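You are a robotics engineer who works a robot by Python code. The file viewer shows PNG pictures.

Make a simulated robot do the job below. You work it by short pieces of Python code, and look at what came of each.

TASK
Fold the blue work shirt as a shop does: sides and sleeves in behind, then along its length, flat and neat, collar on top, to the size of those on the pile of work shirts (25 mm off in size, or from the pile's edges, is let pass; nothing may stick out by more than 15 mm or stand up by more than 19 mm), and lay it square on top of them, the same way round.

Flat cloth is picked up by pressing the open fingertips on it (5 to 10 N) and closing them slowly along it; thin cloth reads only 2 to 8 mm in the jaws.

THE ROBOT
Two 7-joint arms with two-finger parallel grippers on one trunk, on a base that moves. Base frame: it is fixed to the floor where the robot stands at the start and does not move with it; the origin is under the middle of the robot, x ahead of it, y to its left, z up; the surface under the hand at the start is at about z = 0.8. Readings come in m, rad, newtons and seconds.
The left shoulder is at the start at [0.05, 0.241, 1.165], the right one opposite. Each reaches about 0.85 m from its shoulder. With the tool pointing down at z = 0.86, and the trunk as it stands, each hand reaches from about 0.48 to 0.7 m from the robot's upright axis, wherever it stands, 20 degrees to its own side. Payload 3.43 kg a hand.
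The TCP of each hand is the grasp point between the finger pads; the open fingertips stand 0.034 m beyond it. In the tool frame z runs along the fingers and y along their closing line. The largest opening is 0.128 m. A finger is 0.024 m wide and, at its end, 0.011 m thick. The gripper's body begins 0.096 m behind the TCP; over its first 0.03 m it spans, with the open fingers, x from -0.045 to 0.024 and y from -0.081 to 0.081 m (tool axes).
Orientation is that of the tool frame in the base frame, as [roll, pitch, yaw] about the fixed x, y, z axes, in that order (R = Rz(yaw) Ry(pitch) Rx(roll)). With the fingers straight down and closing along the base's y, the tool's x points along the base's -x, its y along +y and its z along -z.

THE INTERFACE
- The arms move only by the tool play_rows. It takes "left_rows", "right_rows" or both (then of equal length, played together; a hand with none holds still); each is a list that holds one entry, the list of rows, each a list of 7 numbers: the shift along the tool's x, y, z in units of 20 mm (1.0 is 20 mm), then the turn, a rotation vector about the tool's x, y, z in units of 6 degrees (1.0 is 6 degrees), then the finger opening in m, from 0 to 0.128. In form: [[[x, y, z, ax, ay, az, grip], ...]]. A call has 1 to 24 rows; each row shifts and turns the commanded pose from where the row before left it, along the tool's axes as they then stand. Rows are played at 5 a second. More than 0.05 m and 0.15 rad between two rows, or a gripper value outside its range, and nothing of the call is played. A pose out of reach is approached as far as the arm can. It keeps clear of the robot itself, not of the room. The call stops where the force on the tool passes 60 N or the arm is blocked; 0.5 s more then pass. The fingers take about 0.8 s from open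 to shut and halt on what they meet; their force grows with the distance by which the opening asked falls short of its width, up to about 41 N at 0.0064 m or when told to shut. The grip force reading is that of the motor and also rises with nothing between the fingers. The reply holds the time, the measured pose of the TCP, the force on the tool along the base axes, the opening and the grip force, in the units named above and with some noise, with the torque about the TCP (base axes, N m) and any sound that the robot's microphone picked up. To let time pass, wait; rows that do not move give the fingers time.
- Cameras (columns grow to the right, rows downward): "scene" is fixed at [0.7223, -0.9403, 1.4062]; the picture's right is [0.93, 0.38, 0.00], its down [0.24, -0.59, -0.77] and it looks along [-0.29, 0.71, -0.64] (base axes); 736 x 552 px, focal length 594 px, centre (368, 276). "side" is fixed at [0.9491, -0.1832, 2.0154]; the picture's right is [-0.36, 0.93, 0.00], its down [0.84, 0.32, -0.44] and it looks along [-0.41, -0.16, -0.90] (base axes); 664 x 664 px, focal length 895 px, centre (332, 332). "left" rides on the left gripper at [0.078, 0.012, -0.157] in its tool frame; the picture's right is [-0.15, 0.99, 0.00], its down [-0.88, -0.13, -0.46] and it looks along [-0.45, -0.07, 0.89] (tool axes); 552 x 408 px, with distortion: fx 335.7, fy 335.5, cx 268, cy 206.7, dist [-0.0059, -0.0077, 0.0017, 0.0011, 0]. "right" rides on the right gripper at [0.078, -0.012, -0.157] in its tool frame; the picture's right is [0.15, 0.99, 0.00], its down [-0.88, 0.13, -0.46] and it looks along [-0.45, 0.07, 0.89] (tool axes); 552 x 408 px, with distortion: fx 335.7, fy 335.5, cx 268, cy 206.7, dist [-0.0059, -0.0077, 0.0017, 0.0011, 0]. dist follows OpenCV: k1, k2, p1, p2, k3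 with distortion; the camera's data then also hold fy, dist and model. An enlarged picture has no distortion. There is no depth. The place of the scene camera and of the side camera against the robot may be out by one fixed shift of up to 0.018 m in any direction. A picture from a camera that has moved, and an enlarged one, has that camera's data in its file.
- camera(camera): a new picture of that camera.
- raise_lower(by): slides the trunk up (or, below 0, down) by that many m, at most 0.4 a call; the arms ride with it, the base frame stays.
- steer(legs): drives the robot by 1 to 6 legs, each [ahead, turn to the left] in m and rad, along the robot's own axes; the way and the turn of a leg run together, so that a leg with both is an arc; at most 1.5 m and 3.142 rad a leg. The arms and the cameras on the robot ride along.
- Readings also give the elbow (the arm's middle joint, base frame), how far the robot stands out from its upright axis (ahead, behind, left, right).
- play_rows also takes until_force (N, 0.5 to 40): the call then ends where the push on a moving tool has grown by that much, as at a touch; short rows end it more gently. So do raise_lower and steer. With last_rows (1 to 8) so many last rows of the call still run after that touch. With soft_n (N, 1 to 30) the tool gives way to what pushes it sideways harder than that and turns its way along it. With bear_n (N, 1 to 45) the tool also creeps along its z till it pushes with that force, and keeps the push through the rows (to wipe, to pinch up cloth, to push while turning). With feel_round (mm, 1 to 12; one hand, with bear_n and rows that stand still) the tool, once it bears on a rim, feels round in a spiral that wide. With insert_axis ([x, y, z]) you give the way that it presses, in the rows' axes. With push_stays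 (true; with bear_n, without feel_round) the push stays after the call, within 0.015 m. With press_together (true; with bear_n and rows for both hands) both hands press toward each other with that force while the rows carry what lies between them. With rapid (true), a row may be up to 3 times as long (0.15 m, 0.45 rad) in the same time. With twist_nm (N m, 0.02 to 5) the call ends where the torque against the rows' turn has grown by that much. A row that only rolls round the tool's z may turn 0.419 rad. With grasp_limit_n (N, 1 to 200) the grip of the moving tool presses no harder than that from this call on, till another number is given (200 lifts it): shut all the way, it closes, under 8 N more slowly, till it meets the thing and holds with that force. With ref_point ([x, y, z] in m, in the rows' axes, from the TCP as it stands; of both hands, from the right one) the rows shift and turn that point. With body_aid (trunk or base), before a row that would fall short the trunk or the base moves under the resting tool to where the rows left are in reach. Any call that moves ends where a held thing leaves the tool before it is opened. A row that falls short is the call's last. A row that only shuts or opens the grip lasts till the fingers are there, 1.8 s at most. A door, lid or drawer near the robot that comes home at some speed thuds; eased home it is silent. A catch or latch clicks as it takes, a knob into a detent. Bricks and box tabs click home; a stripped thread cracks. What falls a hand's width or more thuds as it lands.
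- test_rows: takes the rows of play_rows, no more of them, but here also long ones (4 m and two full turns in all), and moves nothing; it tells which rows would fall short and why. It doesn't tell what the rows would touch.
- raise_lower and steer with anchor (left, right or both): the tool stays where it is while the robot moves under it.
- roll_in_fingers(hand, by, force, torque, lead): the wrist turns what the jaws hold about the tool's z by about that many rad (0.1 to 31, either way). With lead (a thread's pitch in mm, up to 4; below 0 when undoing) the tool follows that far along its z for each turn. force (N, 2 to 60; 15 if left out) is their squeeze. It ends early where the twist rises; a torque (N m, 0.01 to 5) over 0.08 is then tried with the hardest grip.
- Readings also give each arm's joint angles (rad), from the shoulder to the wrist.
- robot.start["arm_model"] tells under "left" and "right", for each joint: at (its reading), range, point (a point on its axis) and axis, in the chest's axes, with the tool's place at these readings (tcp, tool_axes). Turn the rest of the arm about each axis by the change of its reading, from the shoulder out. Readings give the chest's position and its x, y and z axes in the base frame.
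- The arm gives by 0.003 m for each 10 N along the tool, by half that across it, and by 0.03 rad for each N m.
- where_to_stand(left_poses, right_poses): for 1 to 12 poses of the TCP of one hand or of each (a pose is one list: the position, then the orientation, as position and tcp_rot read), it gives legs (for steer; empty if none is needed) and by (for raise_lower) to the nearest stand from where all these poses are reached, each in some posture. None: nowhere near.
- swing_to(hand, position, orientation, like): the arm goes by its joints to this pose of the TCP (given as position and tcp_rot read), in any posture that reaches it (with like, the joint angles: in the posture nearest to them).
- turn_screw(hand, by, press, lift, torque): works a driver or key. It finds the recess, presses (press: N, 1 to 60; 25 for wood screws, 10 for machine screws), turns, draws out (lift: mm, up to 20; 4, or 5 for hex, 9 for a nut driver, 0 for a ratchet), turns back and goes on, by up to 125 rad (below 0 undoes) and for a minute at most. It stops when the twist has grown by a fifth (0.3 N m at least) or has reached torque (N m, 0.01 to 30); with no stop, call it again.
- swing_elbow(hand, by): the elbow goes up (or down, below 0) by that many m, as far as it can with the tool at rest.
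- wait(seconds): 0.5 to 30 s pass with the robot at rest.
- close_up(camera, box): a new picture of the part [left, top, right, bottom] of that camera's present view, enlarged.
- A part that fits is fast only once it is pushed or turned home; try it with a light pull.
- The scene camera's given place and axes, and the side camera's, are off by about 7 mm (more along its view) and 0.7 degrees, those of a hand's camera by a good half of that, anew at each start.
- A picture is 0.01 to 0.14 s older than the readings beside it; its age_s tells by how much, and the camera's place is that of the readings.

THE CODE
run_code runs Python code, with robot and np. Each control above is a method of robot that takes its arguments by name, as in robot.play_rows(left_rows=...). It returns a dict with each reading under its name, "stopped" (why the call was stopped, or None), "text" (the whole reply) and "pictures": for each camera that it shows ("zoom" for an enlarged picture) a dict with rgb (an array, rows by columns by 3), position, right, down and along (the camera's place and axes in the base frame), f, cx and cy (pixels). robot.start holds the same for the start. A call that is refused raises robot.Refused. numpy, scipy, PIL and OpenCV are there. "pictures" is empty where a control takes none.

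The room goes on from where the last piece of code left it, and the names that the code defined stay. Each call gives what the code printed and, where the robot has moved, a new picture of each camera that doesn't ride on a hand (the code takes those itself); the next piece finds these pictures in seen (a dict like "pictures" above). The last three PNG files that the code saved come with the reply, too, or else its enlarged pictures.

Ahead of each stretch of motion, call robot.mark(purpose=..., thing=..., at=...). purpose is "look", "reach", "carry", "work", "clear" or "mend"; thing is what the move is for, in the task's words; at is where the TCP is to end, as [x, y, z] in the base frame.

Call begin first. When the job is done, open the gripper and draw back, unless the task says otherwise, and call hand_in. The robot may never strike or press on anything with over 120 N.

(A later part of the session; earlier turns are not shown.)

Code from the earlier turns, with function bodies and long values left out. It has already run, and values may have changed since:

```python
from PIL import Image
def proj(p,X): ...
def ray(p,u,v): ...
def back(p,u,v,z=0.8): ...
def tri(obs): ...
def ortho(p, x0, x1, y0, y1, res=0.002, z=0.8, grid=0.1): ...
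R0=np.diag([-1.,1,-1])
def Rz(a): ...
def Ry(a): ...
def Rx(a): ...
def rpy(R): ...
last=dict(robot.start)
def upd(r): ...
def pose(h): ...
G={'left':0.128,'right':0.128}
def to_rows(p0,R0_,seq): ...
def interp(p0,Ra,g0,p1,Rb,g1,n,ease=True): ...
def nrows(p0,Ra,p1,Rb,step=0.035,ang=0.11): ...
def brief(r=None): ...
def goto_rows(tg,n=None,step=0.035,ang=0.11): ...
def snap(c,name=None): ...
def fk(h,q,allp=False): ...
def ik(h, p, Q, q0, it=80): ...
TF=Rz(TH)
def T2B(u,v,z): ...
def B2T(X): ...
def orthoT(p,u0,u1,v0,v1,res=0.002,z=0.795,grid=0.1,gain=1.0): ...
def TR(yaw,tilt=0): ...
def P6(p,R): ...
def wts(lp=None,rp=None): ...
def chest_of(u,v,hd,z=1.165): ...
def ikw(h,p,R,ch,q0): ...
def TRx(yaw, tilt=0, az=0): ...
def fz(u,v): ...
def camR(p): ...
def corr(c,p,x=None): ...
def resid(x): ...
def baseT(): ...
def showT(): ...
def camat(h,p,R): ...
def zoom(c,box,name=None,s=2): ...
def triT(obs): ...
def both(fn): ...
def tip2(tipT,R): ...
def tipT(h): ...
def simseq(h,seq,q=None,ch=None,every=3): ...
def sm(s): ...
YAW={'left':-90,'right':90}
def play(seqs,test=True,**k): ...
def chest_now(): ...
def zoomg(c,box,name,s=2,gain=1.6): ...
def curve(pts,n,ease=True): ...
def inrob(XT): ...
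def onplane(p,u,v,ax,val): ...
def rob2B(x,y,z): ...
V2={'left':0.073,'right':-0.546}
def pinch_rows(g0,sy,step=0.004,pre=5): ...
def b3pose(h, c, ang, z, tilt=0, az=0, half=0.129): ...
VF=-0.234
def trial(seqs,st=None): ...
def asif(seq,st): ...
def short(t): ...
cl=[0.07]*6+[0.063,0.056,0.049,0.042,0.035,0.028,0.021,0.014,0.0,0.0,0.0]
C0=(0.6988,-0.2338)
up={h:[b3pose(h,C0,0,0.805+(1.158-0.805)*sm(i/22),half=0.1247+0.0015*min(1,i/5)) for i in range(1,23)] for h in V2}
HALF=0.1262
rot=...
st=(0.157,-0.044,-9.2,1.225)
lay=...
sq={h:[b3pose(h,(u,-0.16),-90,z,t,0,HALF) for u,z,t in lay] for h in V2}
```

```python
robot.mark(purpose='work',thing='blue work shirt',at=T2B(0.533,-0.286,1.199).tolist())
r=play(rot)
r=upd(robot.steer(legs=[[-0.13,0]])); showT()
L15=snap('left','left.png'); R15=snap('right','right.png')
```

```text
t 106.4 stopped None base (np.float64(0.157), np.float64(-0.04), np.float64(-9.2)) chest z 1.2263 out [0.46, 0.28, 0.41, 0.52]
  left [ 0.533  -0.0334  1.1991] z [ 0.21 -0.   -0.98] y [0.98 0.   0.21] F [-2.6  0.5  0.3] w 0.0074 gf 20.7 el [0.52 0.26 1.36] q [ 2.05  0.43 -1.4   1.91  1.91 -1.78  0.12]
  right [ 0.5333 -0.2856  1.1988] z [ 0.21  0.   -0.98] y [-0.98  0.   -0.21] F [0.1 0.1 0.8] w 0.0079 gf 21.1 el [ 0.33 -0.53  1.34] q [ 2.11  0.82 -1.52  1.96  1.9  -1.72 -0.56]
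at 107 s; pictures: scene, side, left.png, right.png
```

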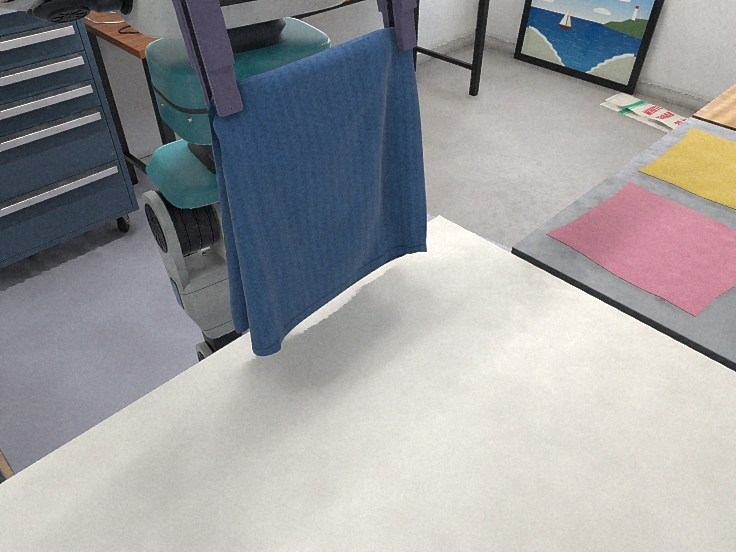

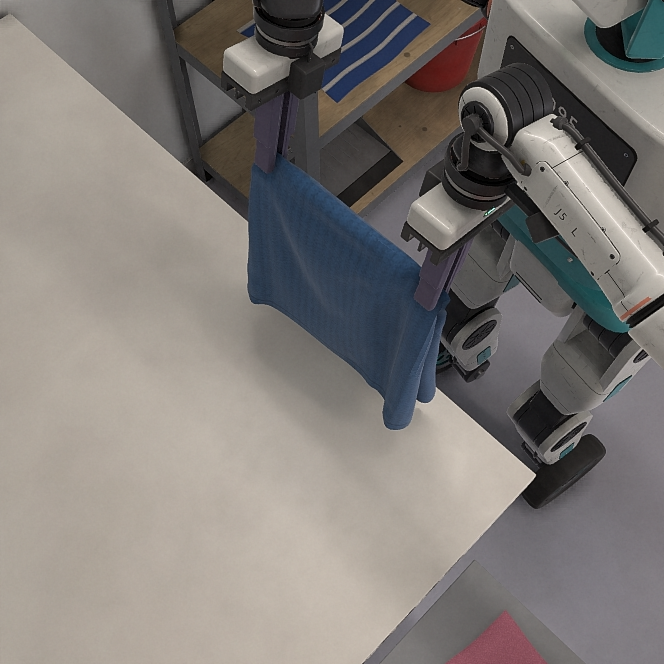

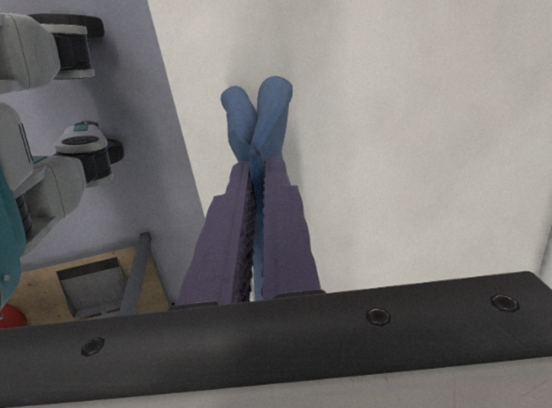

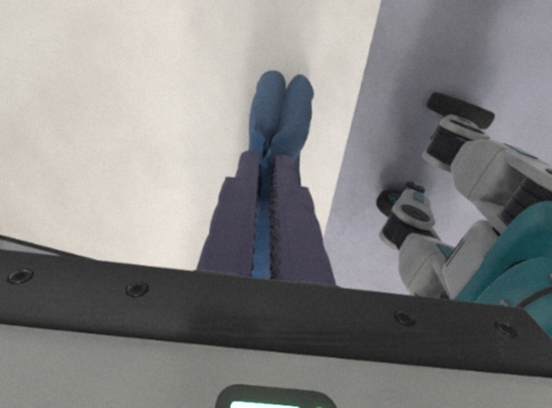

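```python
sc=snap('scene'); sd=snap('side')
print('hem left',triT([('scene',sc,426,251),('side',sd,400,429)]))
print('hem right',triT([('scene',sc,262,355),('side',sd,252,301)]))
print(tipT('left'),tipT('right'))
for z in (0.86,0.88): print(B2T(back(corr('left',L15),293,88,z)),B2T(back(corr('right',R15),255,85,z)),B2T(back(corr('left',L15),222,97,z)))
zoomg('side',[330,280,490,440],'z0.png',1.3,1.5); zoomg('scene',[170,200,390,365],'z1.png',1.3,1.3)
```

```text
hem left (array([ 0.5812, -0.0138,  0.8646]), [[-0.8, -0.5], [-0.4, 0.9]])
hem right (array([ 0.5814, -0.3102,  0.8546]), [[4.5, 2.4], [1.0, -4.2]])
[ 0.53997472 -0.03346328  1.16583005] [ 0.54043804 -0.28553576  1.1655655 ]
[ 0.64714076 -0.02942901  0.86      ] [ 0.62441482 -0.2956034   0.86      ] [ 0.54455707 -0.0245034   0.86      ]
[ 0.64180028 -0.02659732  0.88      ] [ 0.61962214 -0.29821895  0.88      ] [ 0.5433998  -0.02187257  0.88      ]
at 110 s; pictures: z0.png, z1.png
```

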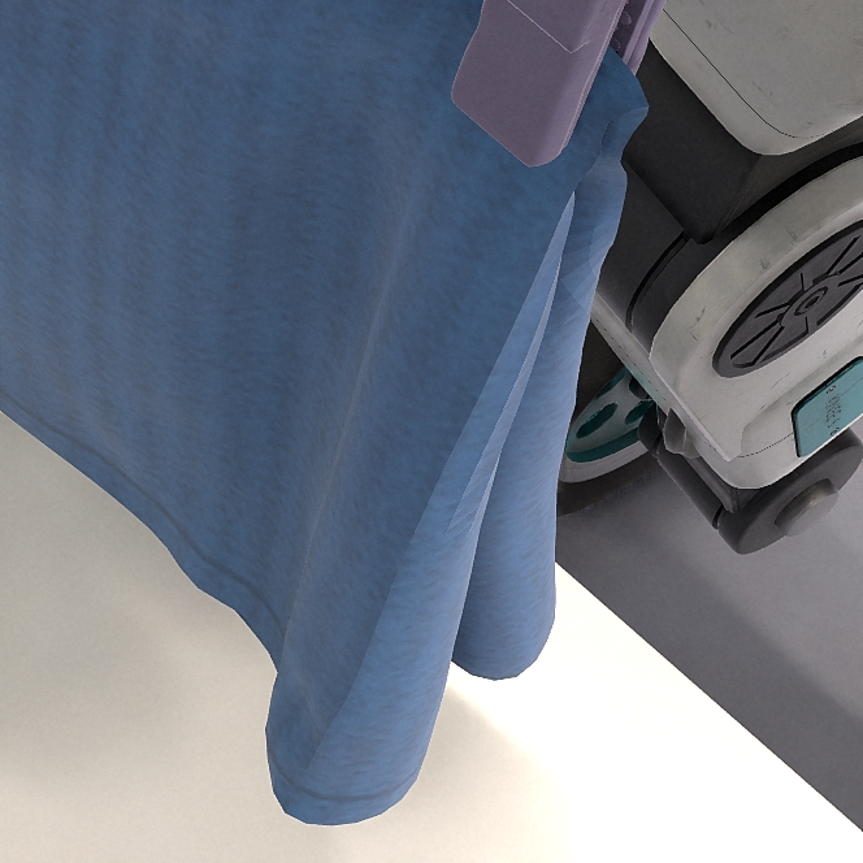

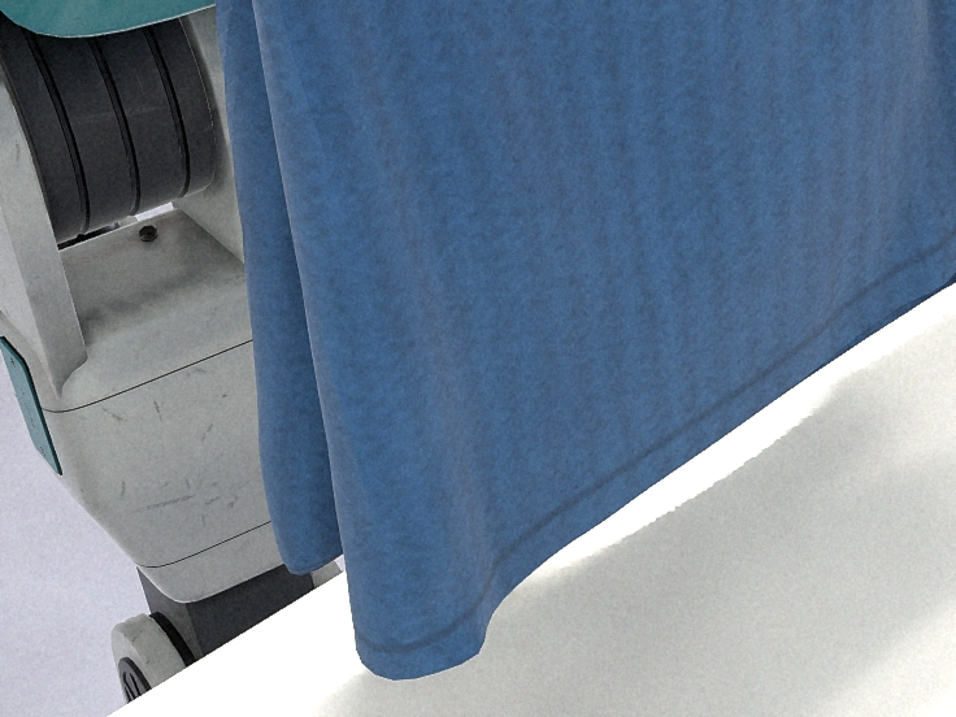

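```python
lay=[(0.50,1.16,10),(0.45,1.15,8),(0.42,1.13,6),(0.405,1.10,4),(0.405,1.06,2),(0.41,1.02,0),(0.46,0.995,0),(0.55,0.93,0),(0.65,0.855,-3),(0.71,0.825,-5),(0.75,0.825,5)]
for st,v0 in [((0.157,-0.04,-9.2,1.226),-0.16),((0.137,-0.037,-9.2,1.226),-0.14),((0.117,-0.034,-9.2,1.226),-0.14),((0.125,-0.036,-4,1.226),-0.11),((0.135,-0.037,-4,1.226),-0.11)]:
    sq={h:[b3pose(h,(u,v0),-90,z,t,0,HALF) for u,z,t in lay] for h in V2}
    print(st,v0,short(trial(sq,st)))
Image.new('RGB',(8,8)).save('z0.png')
```

```text
(0.157, -0.04, -9.2, 1.226) -0.16 every row is in reach
(0.137, -0.037, -9.2, 1.226) -0.14 every row is in reach
(0.117, -0.034, -9.2, 1.226) -0.14 right hand would fall short: row 10, 11 (row 10: the arm is stretched; short by 0.008 m and 0.0 rad; another posture of the arm reaches the last pose)
(0.125, -0.036, -4, 1.226) -0.11 every row is in reach
(0.135, -0.037, -4, 1.226) -0.11 every row is in reach
at 110 s; pictures: scene, side, z0.png
```

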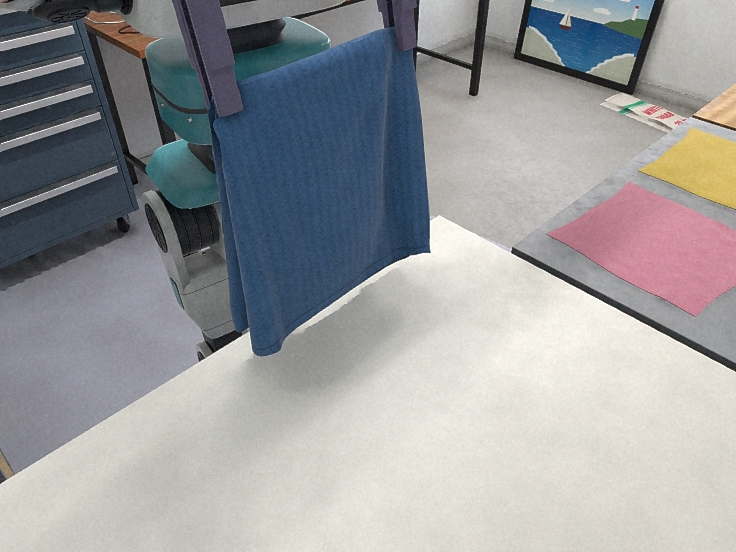

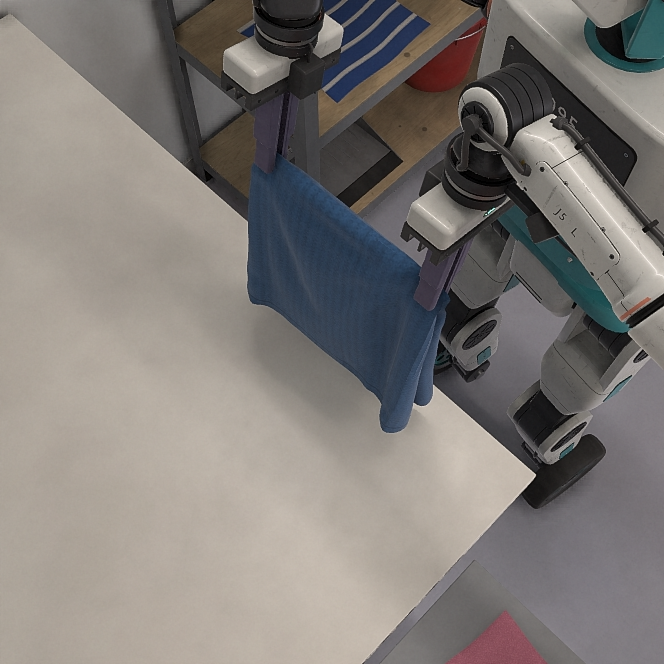

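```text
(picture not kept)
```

```python
V0c=-0.16
c=curve([[0.54,V0c,1.1657,12],[0.46,V0c,1.15,8],[0.415,V0c,1.125,5],[0.405,V0c,1.09,3],[0.408,V0c,1.045,1]],16)
sq={h:[b3pose(h,(x[0],x[1]),-90,x[2],x[3],0,HALF) for x in c] for h in V2}
simseq('right',sq['right'],every=5)
robot.mark(purpose='work',thing='blue work shirt',at=T2B(0.715,-0.286,0.858).tolist())
r=play(sq); showT()
L16=snap('left','left.png'); R16=snap('right','right.png')
```

```text
right 0 [ 0.526 -0.286  1.199] [ 2.11  0.83 -1.52  1.97  1.92 -1.73 -0.55] 0.0001 el [ 0.32 -0.53  1.34]
right 5 [ 0.463 -0.286  1.186] [ 2.14  0.92 -1.49  2.16  2.03 -1.75 -0.44] 0.0003 el [ 0.3  -0.54  1.34]
right 10 [ 0.404 -0.286  1.136] [ 2.1   1.02 -1.51  2.38  2.08 -1.69 -0.33] 0.0 el [ 0.28 -0.56  1.32]
right 15 [ 0.407 -0.286  1.079] [ 1.98  1.03 -1.62  2.43  1.92 -1.61 -0.33] 0.0001 el [ 0.29 -0.56  1.3 ]
t 113.7 stopped None base (np.float64(0.156), np.float64(-0.039), np.float64(-9.2)) chest z 1.2261 out [0.4, 0.28, 0.39, 0.56]
  left [ 0.4078 -0.0332  1.0781] z [ 0.01 -0.   -1.  ] y [ 1.   -0.    0.01] F [-3.8  2.2  1.5] w 0.0072 gf 20.4 el [0.53 0.24 1.33] q [ 1.94  0.37 -1.52  2.29  1.94 -1.49  0.5 ]
  right [ 0.408  -0.2861  1.0783] z [ 0.02 -0.   -1.  ] y [-1.    0.   -0.02] F [-0.5  0.8 -0.9] w 0.0077 gf 21.0 el [ 0.29 -0.56  1.3 ] q [ 1.98  1.03 -1.62  2.43  1.92 -1.6  -0.33]
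at 114 s; pictures: scene, side, left.png, right.png
```

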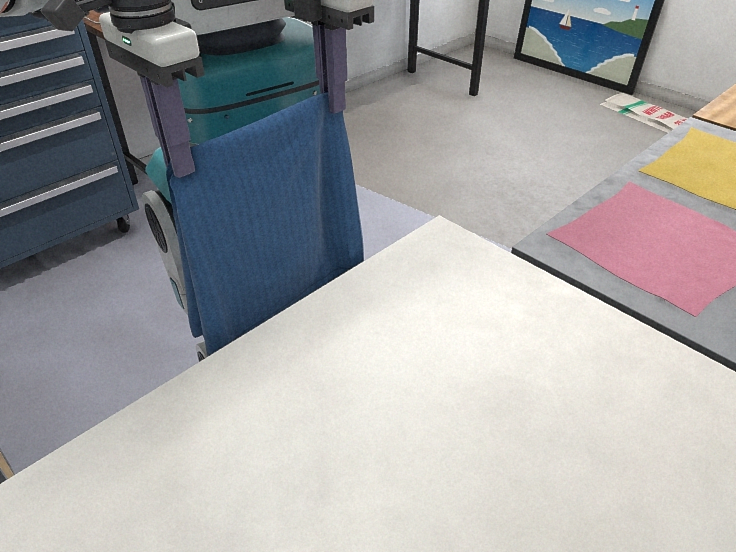

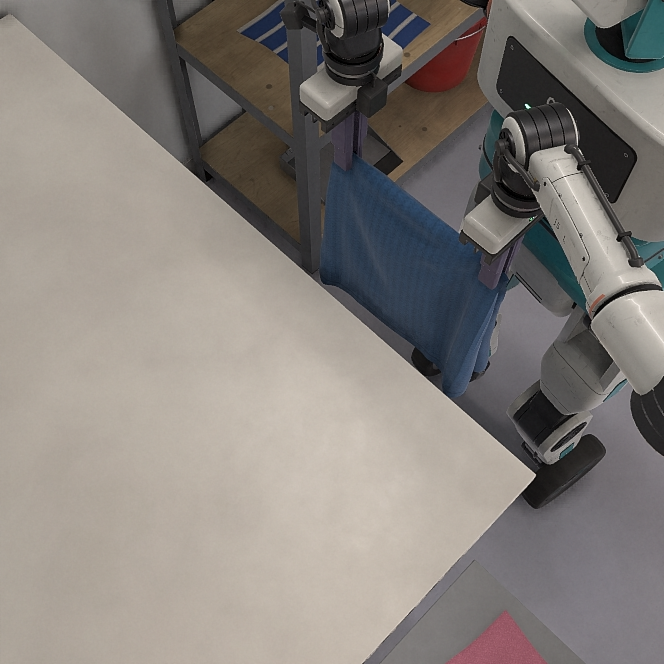

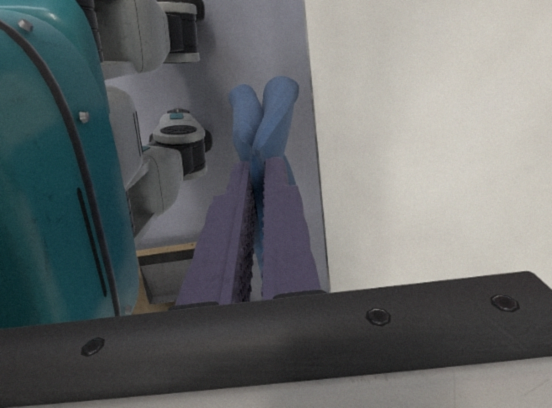

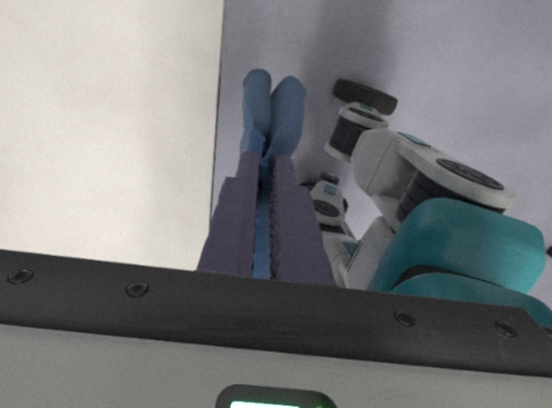

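```python
c=curve([[0.408,V0c,1.045,1],[0.46,V0c,1.005,0],[0.55,V0c,0.975,0],[0.625,V0c,0.915,-2],[0.675,V0c,0.852,-5],[0.712,V0c,0.826,-7]],24)
sq={h:[b3pose(h,(x[0],x[1]),-90,x[2],x[3],0,HALF) for x in c] for h in V2}
r=play(sq); showT()
L17=snap('left','left.png'); R17=snap('right','right.png')
sd=snap('side'); Image.fromarray(orthoT(corr('side',sd),0.35,0.85,-0.45,0.1,0.0007,0.812,0.05,1.4)).save('o1.png')
```

```text
t 120.3 stopped None base (np.float64(0.156), np.float64(-0.039), np.float64(-9.2)) chest z 1.2263 out [0.67, 0.28, 0.35, 0.34]
  left [ 0.7176 -0.033   0.8613] z [-0.11  0.   -0.99] y [ 0.99  0.   -0.11] F [-4.9  1.3  3.4] w 0.0072 gf 21.0 el [0.55 0.18 1.18] q [ 1.43  0.2  -1.79  0.94  1.69 -1.36 -0.67]
  right [ 0.715  -0.2862  0.86  ] z [-0.12 -0.   -0.99] y [-0.99 -0.    0.12] F [-0.3  0.3  0.1] w 0.0077 gf 20.7 el [ 0.46 -0.37  1.17] q [ 1.41  0.17 -1.77  0.68  1.69 -1.41 -1.23]
at 121 s; pictures: scene, side, left.png, right.png, o1.png
```

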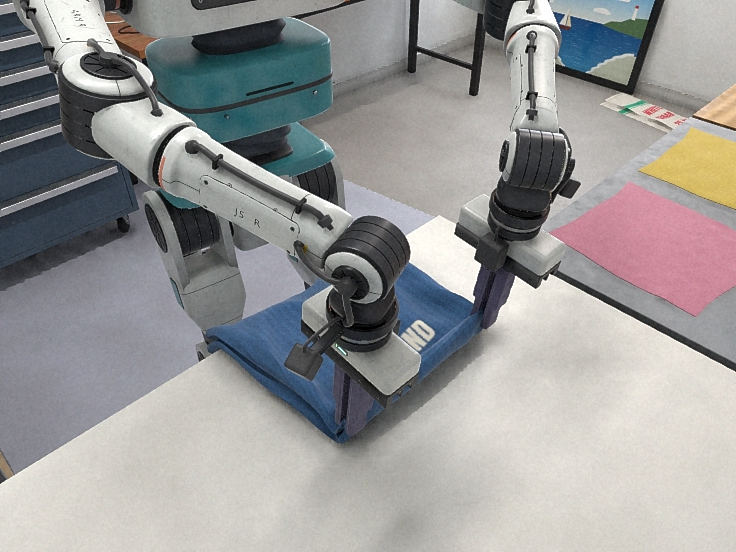

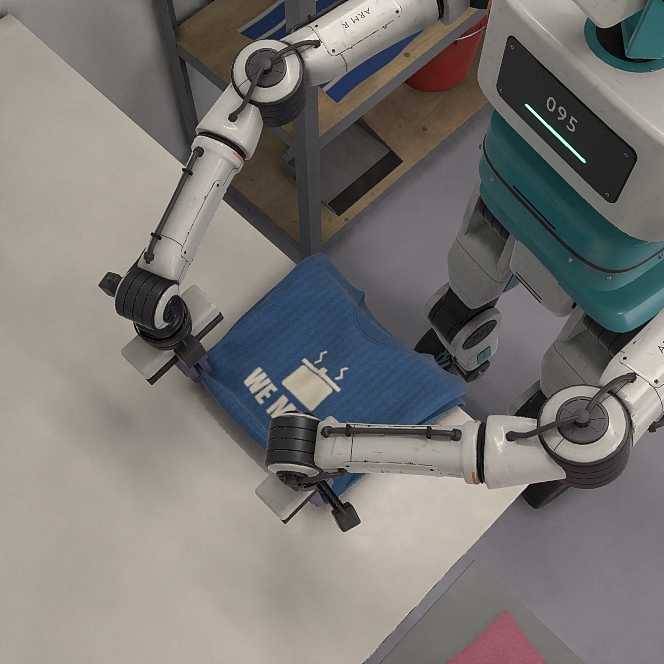

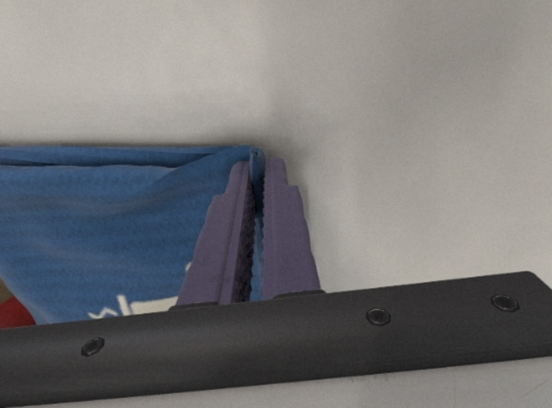

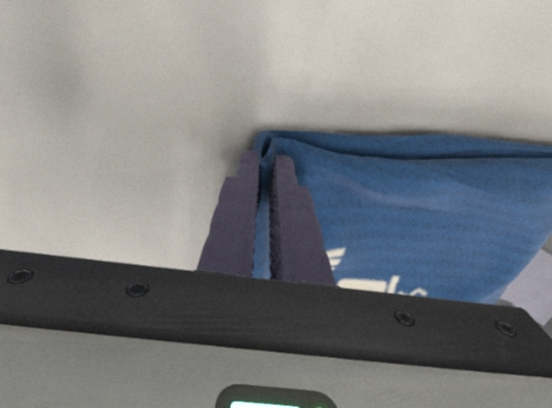

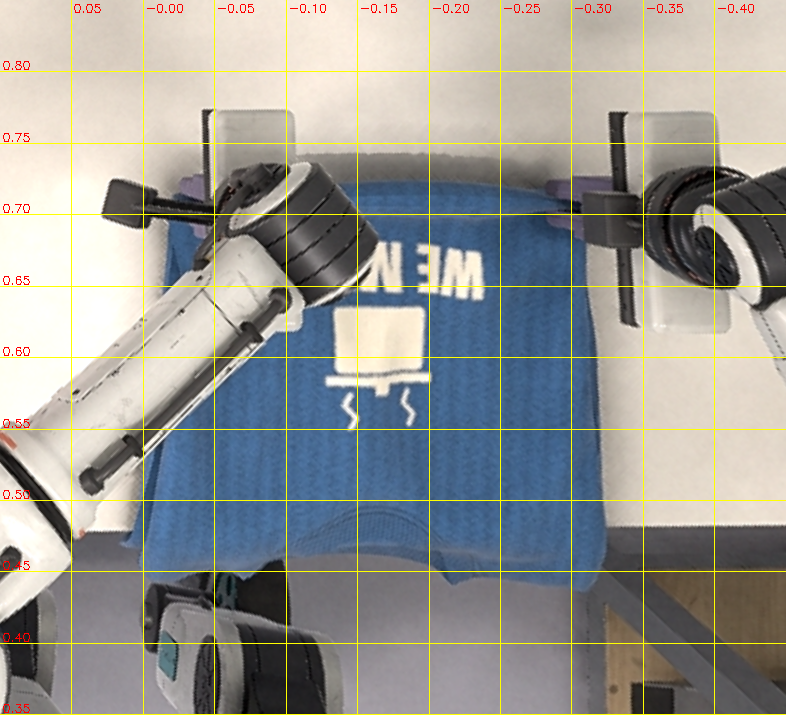

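```python
ZA=zoomg('scene',[190,290,400,448],'z0.png',1.5,1.3); ZB=zoomg('side',[260,240,500,480],'z1.png',1.5,1.6)
Image.fromarray(np.hstack([orthoT(corr('left',L17),0.40,0.80,-0.12,0.06,0.0005,0.806,0.02,1.4),orthoT(corr('right',R17),0.40,0.80,-0.38,-0.2,0.0005,0.806,0.02,1.3)])).save('o1.png')
```

```text
at 121 s; pictures: z0.png, z1.png, o1.png
```

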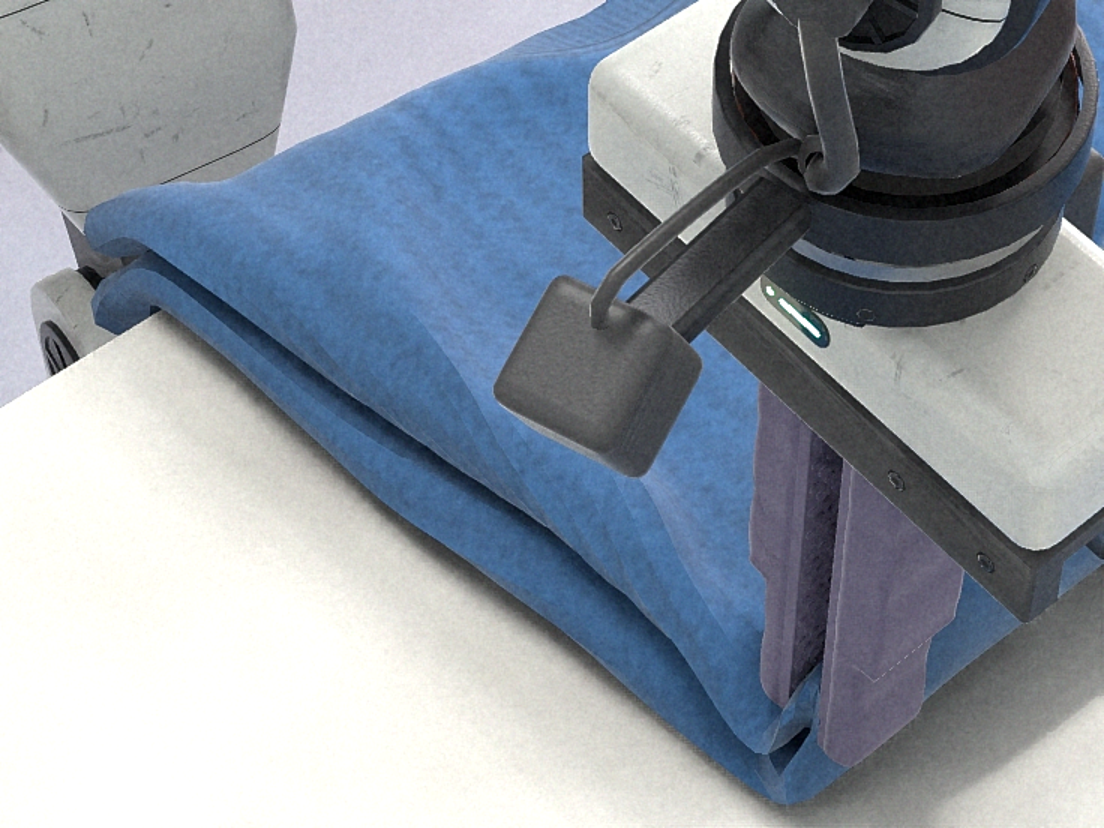

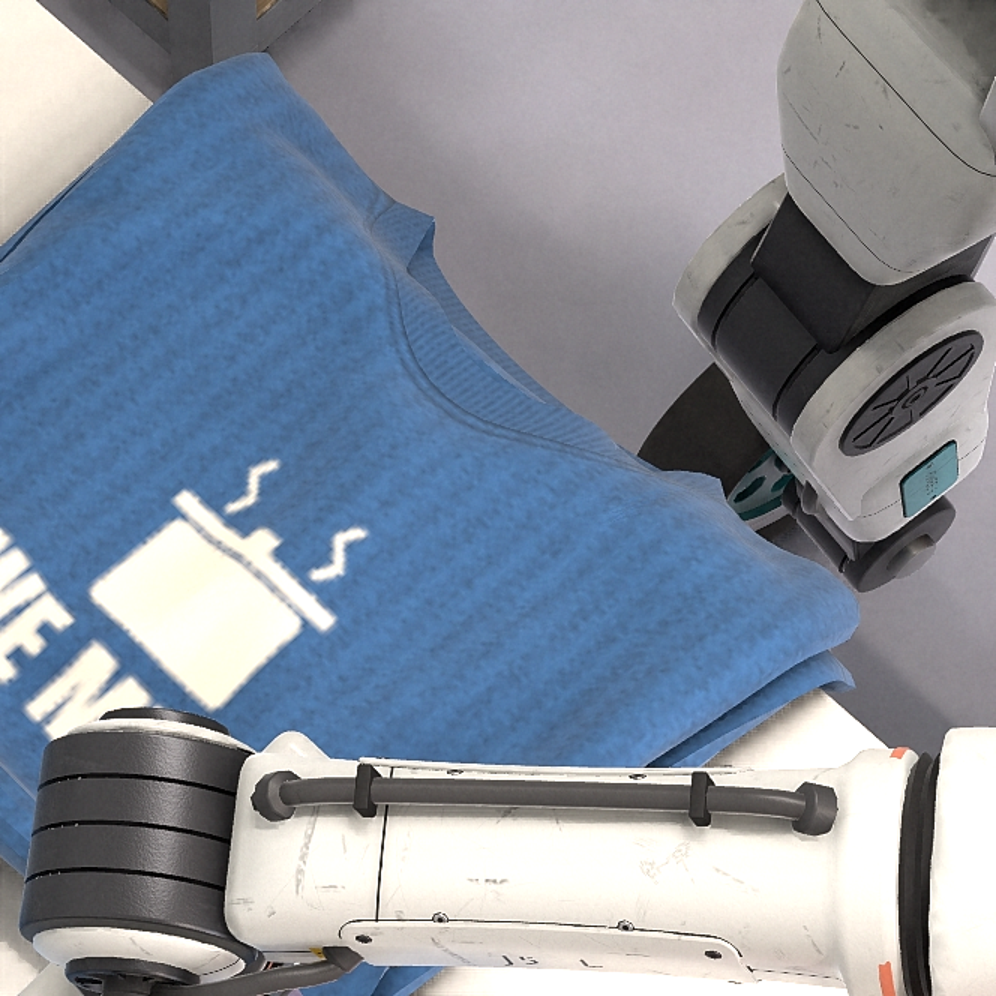

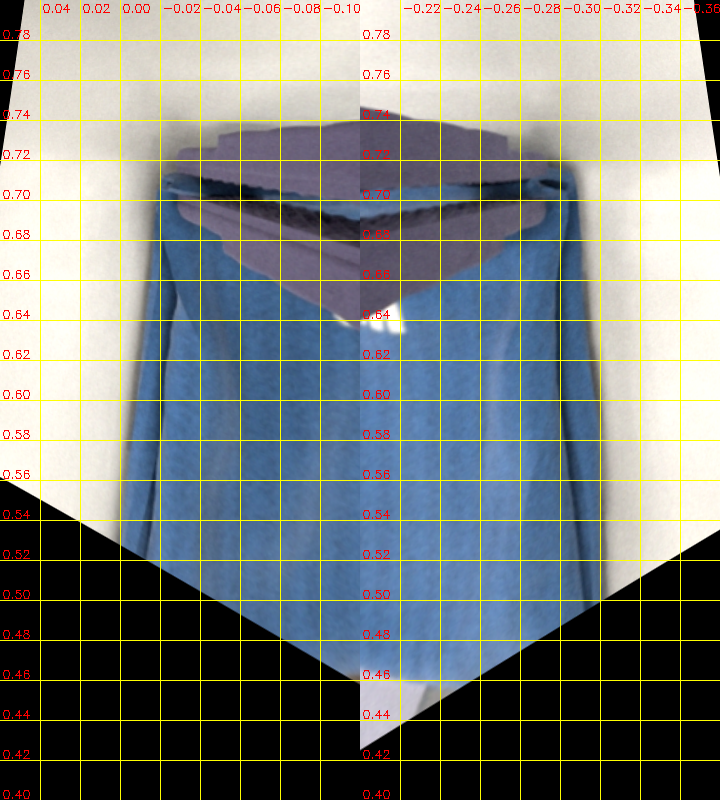

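```python
def b3p(h,u,v,z,tilt,half,lean=0):
    sg=1 if h=='left' else -1
    R=TF@Ry(-tilt)@Rx(-sg*lean)@Rz(YAW[h])@R0   # lean>0: fingertips inward, wrists apart
    return tip2([u,v+sg*half,z],R),R,0.0
print((TF.T@b3p('left',0,0,0,0,0,10)[1])[:,2])
for half,lean in [(0.085,0),(0.085,5),(0.085,10),(0.075,10),(0.07,14)]:
    path=[(0.675,0.86,-5,HALF,0),(0.62,0.925,-2,HALF,0),(0.55,0.985,0,HALF,0),(0.46,1.02,0,0.11,lean/2),(0.415,1.05,2,half,lean),(0.46,1.005,0,half,lean),(0.55,0.975,0,half,lean),(0.625,0.915,-2,half,lean),(0.665,0.86,-4,half,lean),(0.68,0.845,-5,HALF,0)]
    print(half,lean,short(trial({h:[b3p(h,u,V0c,z,t,hf,ln) for u,z,t,hf,ln in path] for h in V2})))
Image.new('RGB',(8,8)).save('z0.png')
```

```text
[ 3.09871950e-18 -1.73648178e-01 -9.84807753e-01]
0.085 0 every row is in reach
0.085 5 every row is in reach
0.085 10 every row is in reach
0.075 10 every row is in reach
0.07 14 every row is in reach
at 121 s; pictures: scene, side, z0.png
```

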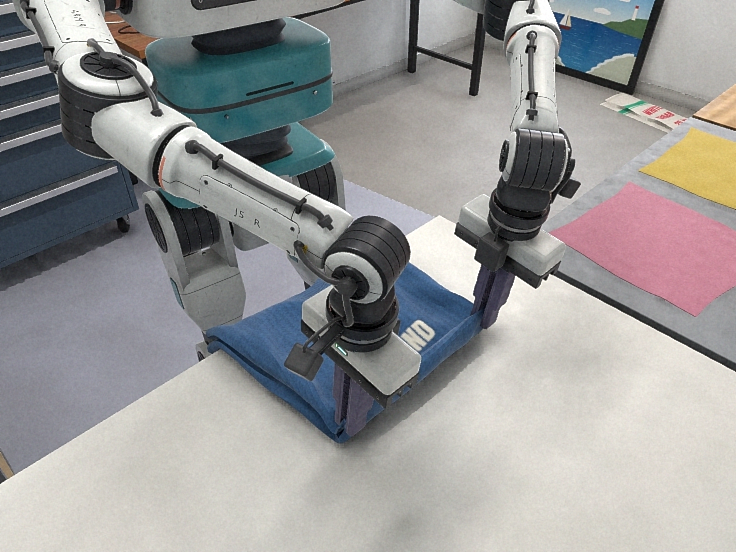

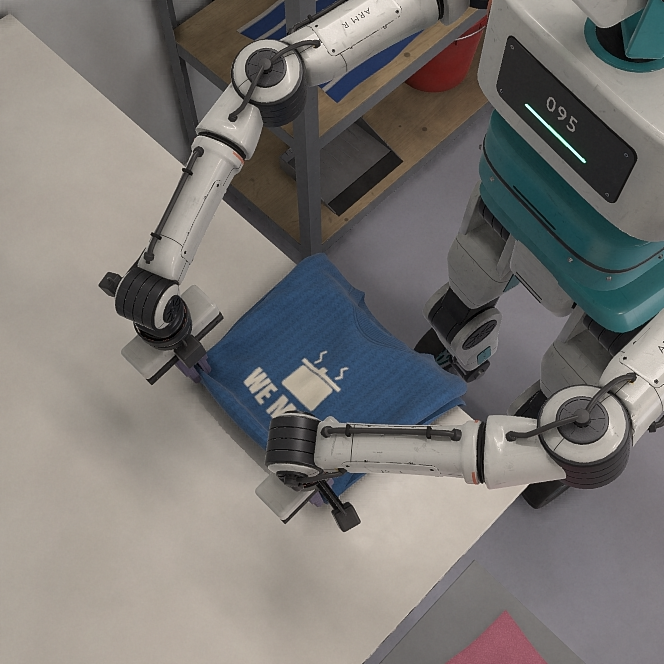

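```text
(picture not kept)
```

```python
def hl(lean): return HALF-0.028*np.sin(np.radians(lean))
c=curve([[0.712,V0c,0.826,-7,0],[0.672,V0c,0.865,-5,0],[0.62,V0c,0.93,-2,3],[0.545,V0c,0.99,0,9],[0.46,V0c,1.03,0,16],[0.408,V0c,1.06,1,20]],22)
sq={h:[b3p(h,x[0],x[1],x[2],x[3],hl(x[4]),x[4]) for x in c] for h in V2}
simseq('right',sq['right'],every=21)
robot.mark(purpose='mend',thing='blue work shirt',at=sq['right'][-1][0].tolist())
r=play(sq); showT()
L18=snap('left','left.png'); R18=snap('right','right.png')
```

```text
right 0 [ 0.71  -0.286  0.865] [ 1.42  0.21 -1.77  0.75  1.69 -1.41 -1.19] 0.0 el [ 0.46 -0.38  1.18]
right 21 [ 0.407 -0.288  1.092] [ 1.85  1.32 -1.51  2.38  2.06 -1.46 -0.64] 0.0002 el [ 0.21 -0.59  1.25]
t 126.3 stopped None base (np.float64(0.156), np.float64(-0.039), np.float64(-9.2)) chest z 1.2261 out [0.36, 0.28, 0.48, 0.6]
  left [ 0.4088 -0.0316  1.0931] z [ 0.01 -0.34 -0.94] y [ 1.   -0.    0.01] F [-0.8  1.2 -1. ] w 0.0072 gf 20.0 el [0.51 0.33 1.31] q [ 1.88  0.69 -1.44  2.5   1.82 -1.26  0.44]
  right [ 0.4091 -0.2876  1.0936] z [ 0.01  0.34 -0.94] y [-1.    0.   -0.01] F [-1.1  0.4 -0.1] w 0.0077 gf 20.2 el [ 0.21 -0.59  1.26] q [ 1.86  1.31 -1.51  2.37  2.07 -1.47 -0.64]
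at 127 s; pictures: scene, side, left.png, right.png
```

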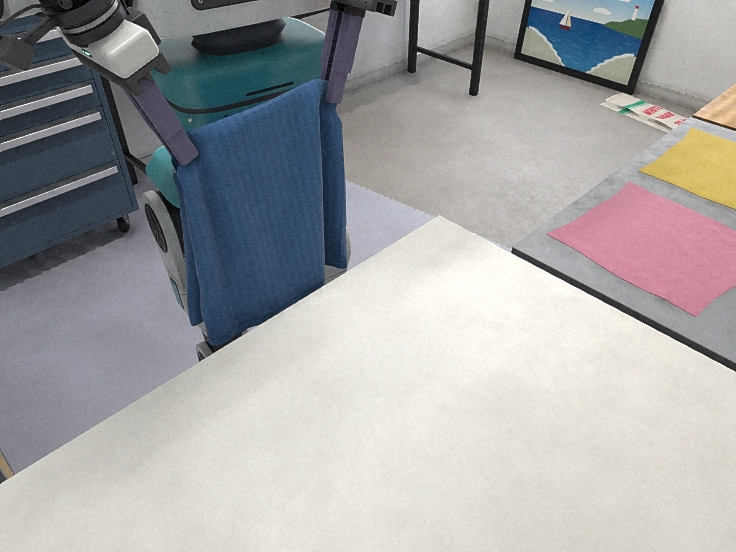

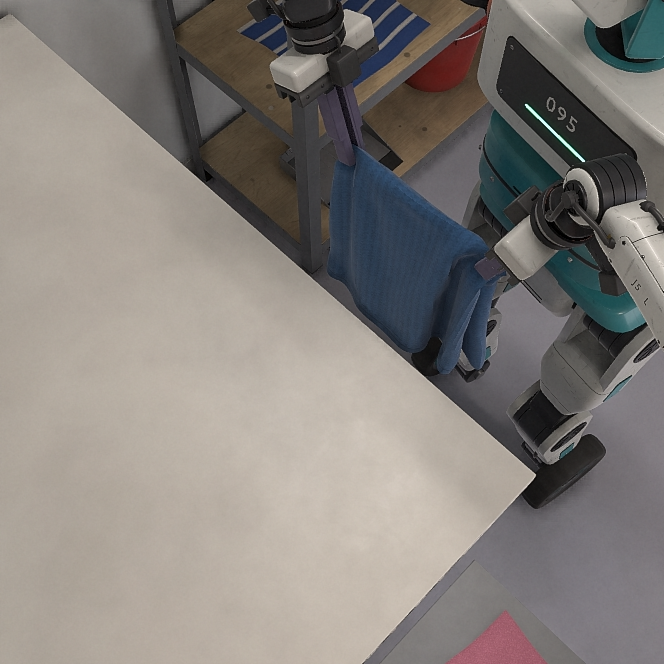

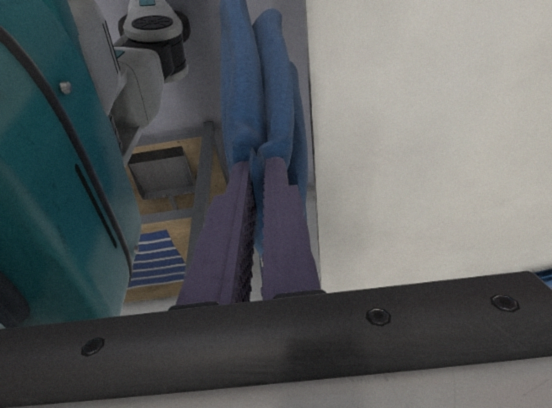

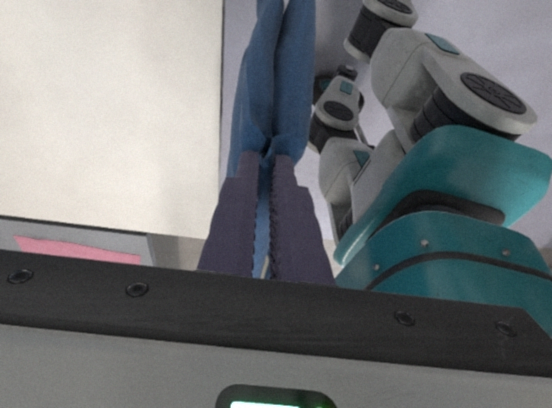

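```python
ZA=zoomg('scene',[120,70,400,360],'z0.png',1.5,1.3); ZB=zoomg('side',[300,140,540,380],'z1.png',1.5,1.7); zoomg('left',[150,0,400,185],'z2.png',gain=1.6)
```

```text
at 128 s; pictures: z0.png, z1.png, z2.png
```

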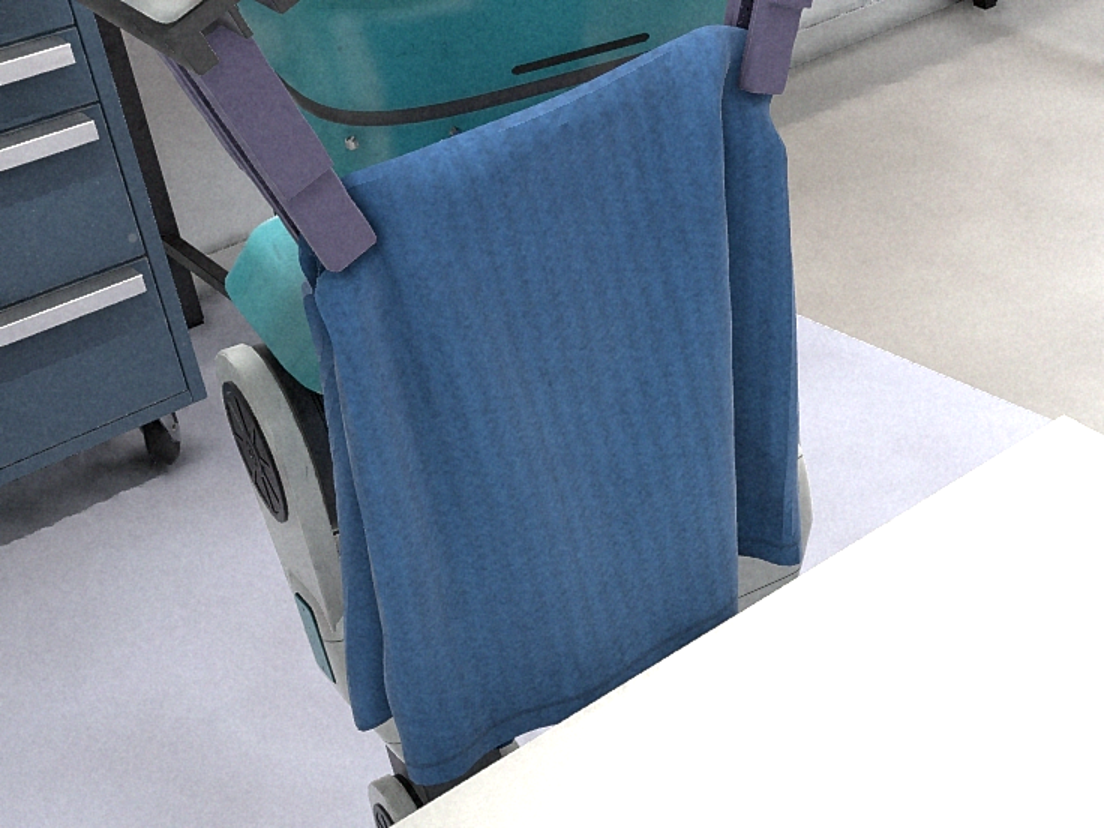

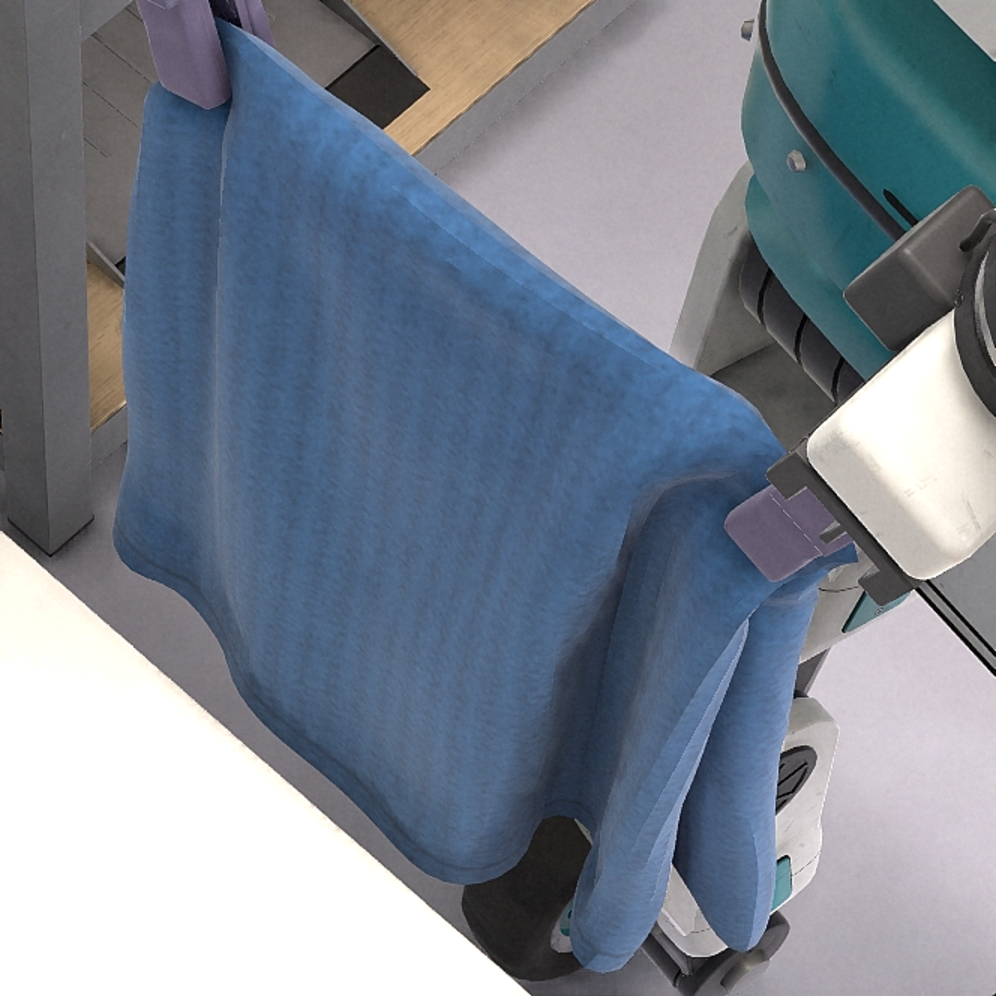

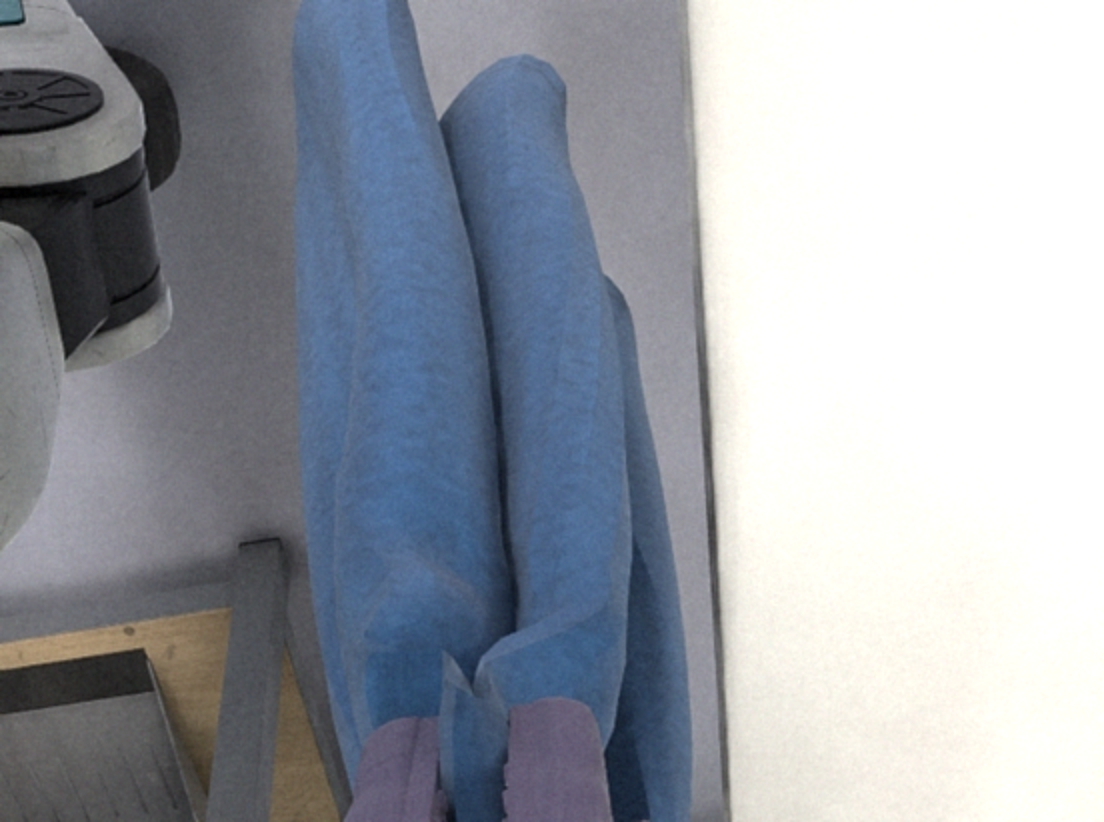

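```python
for n,a,c in [('hem L',(790,563),(590,968)),('hem R',(425,783),(122,558)),('pleat',(738,612),(490,880)),('pleat in',(742,555),(555,817))]:
    print(n,triT([('scene',ZA,a[0]/1.5,a[1]/1.5),('side',ZB,c[0]/1.5,c[1]/1.5)]))
print(tipT('left'),tipT('right'))
def hemtrace(p,pts,z): 
    X=np.array([B2T(back(corr('side',p),u/1.5,v/1.5,z)) for u,v in pts]); return X.round(3)[:,:2].tolist(),np.linalg.norm(np.diff(X,axis=0),axis=1).sum()
print(hemtrace(ZB,[(114,540),(130,572),(170,588),(210,632),(242,700),(290,742),(350,793),(400,852),(440,880),(480,882),(520,860),(540,823),(565,817),(588,835),(595,870),(578,900),(573,940),(590,968),(625,962)],0.765))
```

```text
hem L (array([ 0.437 , -0.0513,  0.7682]), [[2.3, 1.2], [1.1, -4.3]])
hem R (array([ 0.4301, -0.3021,  0.7548]), [[5.9, 3.0], [1.6, -8.9]])
pleat (array([ 0.4394, -0.1001,  0.7633]), [[-2.1, -1.3], [-1.1, 3.6]])
pleat in (array([ 0.4236, -0.0889,  0.7953]), [[-8.9, -5.4], [-4.5, 15.8]])
[ 0.40916052 -0.04319191  1.06115264] [ 0.40949308 -0.27592657  1.06165148]
([[0.435, -0.302], [0.441, -0.288], [0.435, -0.272], [0.438, -0.248], [0.45, -0.218], [0.45, -0.193], [0.449, -0.162], [0.453, -0.132], [0.451, -0.114], [0.441, -0.103], [0.424, -0.099], [0.407, -0.104], [0.399, -0.099], [0.398, -0.088], [0.407, -0.076], [0.421, -0.072], [0.434, -0.063], [0.438, -0.051], [0.427, -0.043]], np.float64(0.33523228619408757))
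at 128 s; pictures: none, as the robot has not moved
```

```python
CORNER=np.array([0.165,-0.63])
def shelf_clear(seq,h='right',ch=None):
    q=np.array(last[h+'_joint angles']); ch=ch or chest_now(); m=9
    for p,R,g in seq:
        q,e,el=ikw(h,p,R,ch,q)
        m=min(m,np.hypot(max(el[0]-CORNER[0],0),max(el[1]-CORNER[1],0)))
    return round(m,3),el.round(2)
sq={h:[b3p(h,0.409+0.004*s,V0c,1.061+0.015*s,1+s,0.1164+(0.083-0.1164)*s,20*(1-s)) for s in sm(np.arange(1,13)/12)] for h in V2}
print(shelf_clear(sq['right']))
robot.mark(purpose='mend',thing='blue work shirt',at=sq['right'][-1][0].tolist())
r=play(sq); showT()
ZA=zoomg('scene',[120,70,400,360],'z0.png',1.5,1.3); ZB=zoomg('side',[300,140,540,380],'z1.png',1.5,1.7); L19=snap('left','left.png')
```

```text
(np.float64(0.065), array([ 0.33, -0.53,  1.32]))
t 130.9 stopped None base (np.float64(0.156), np.float64(-0.039), np.float64(-9.2)) chest z 1.2265 out [0.39, 0.28, 0.35, 0.52]
  left [ 0.4123 -0.0775  1.1109] z [ 0.03 -0.   -1.  ] y [1.   0.   0.03] F [-2.9  4.6 -3.8] w 0.0072 gf 21.0 el [0.52 0.2  1.36] q [ 2.03  0.24 -1.5   2.12  2.01 -1.5   0.48]
  right [ 0.4124 -0.2431  1.1105] z [ 0.03  0.   -1.  ] y [-1.    0.   -0.03] F [ 0.7 -0.3 -0.1] w 0.0077 gf 20.2 el [ 0.33 -0.53  1.33] q [ 2.03  0.85 -1.54  2.37  2.02 -1.6  -0.2 ]
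at 132 s; pictures: scene, side, z0.png, z1.png, left.png
```

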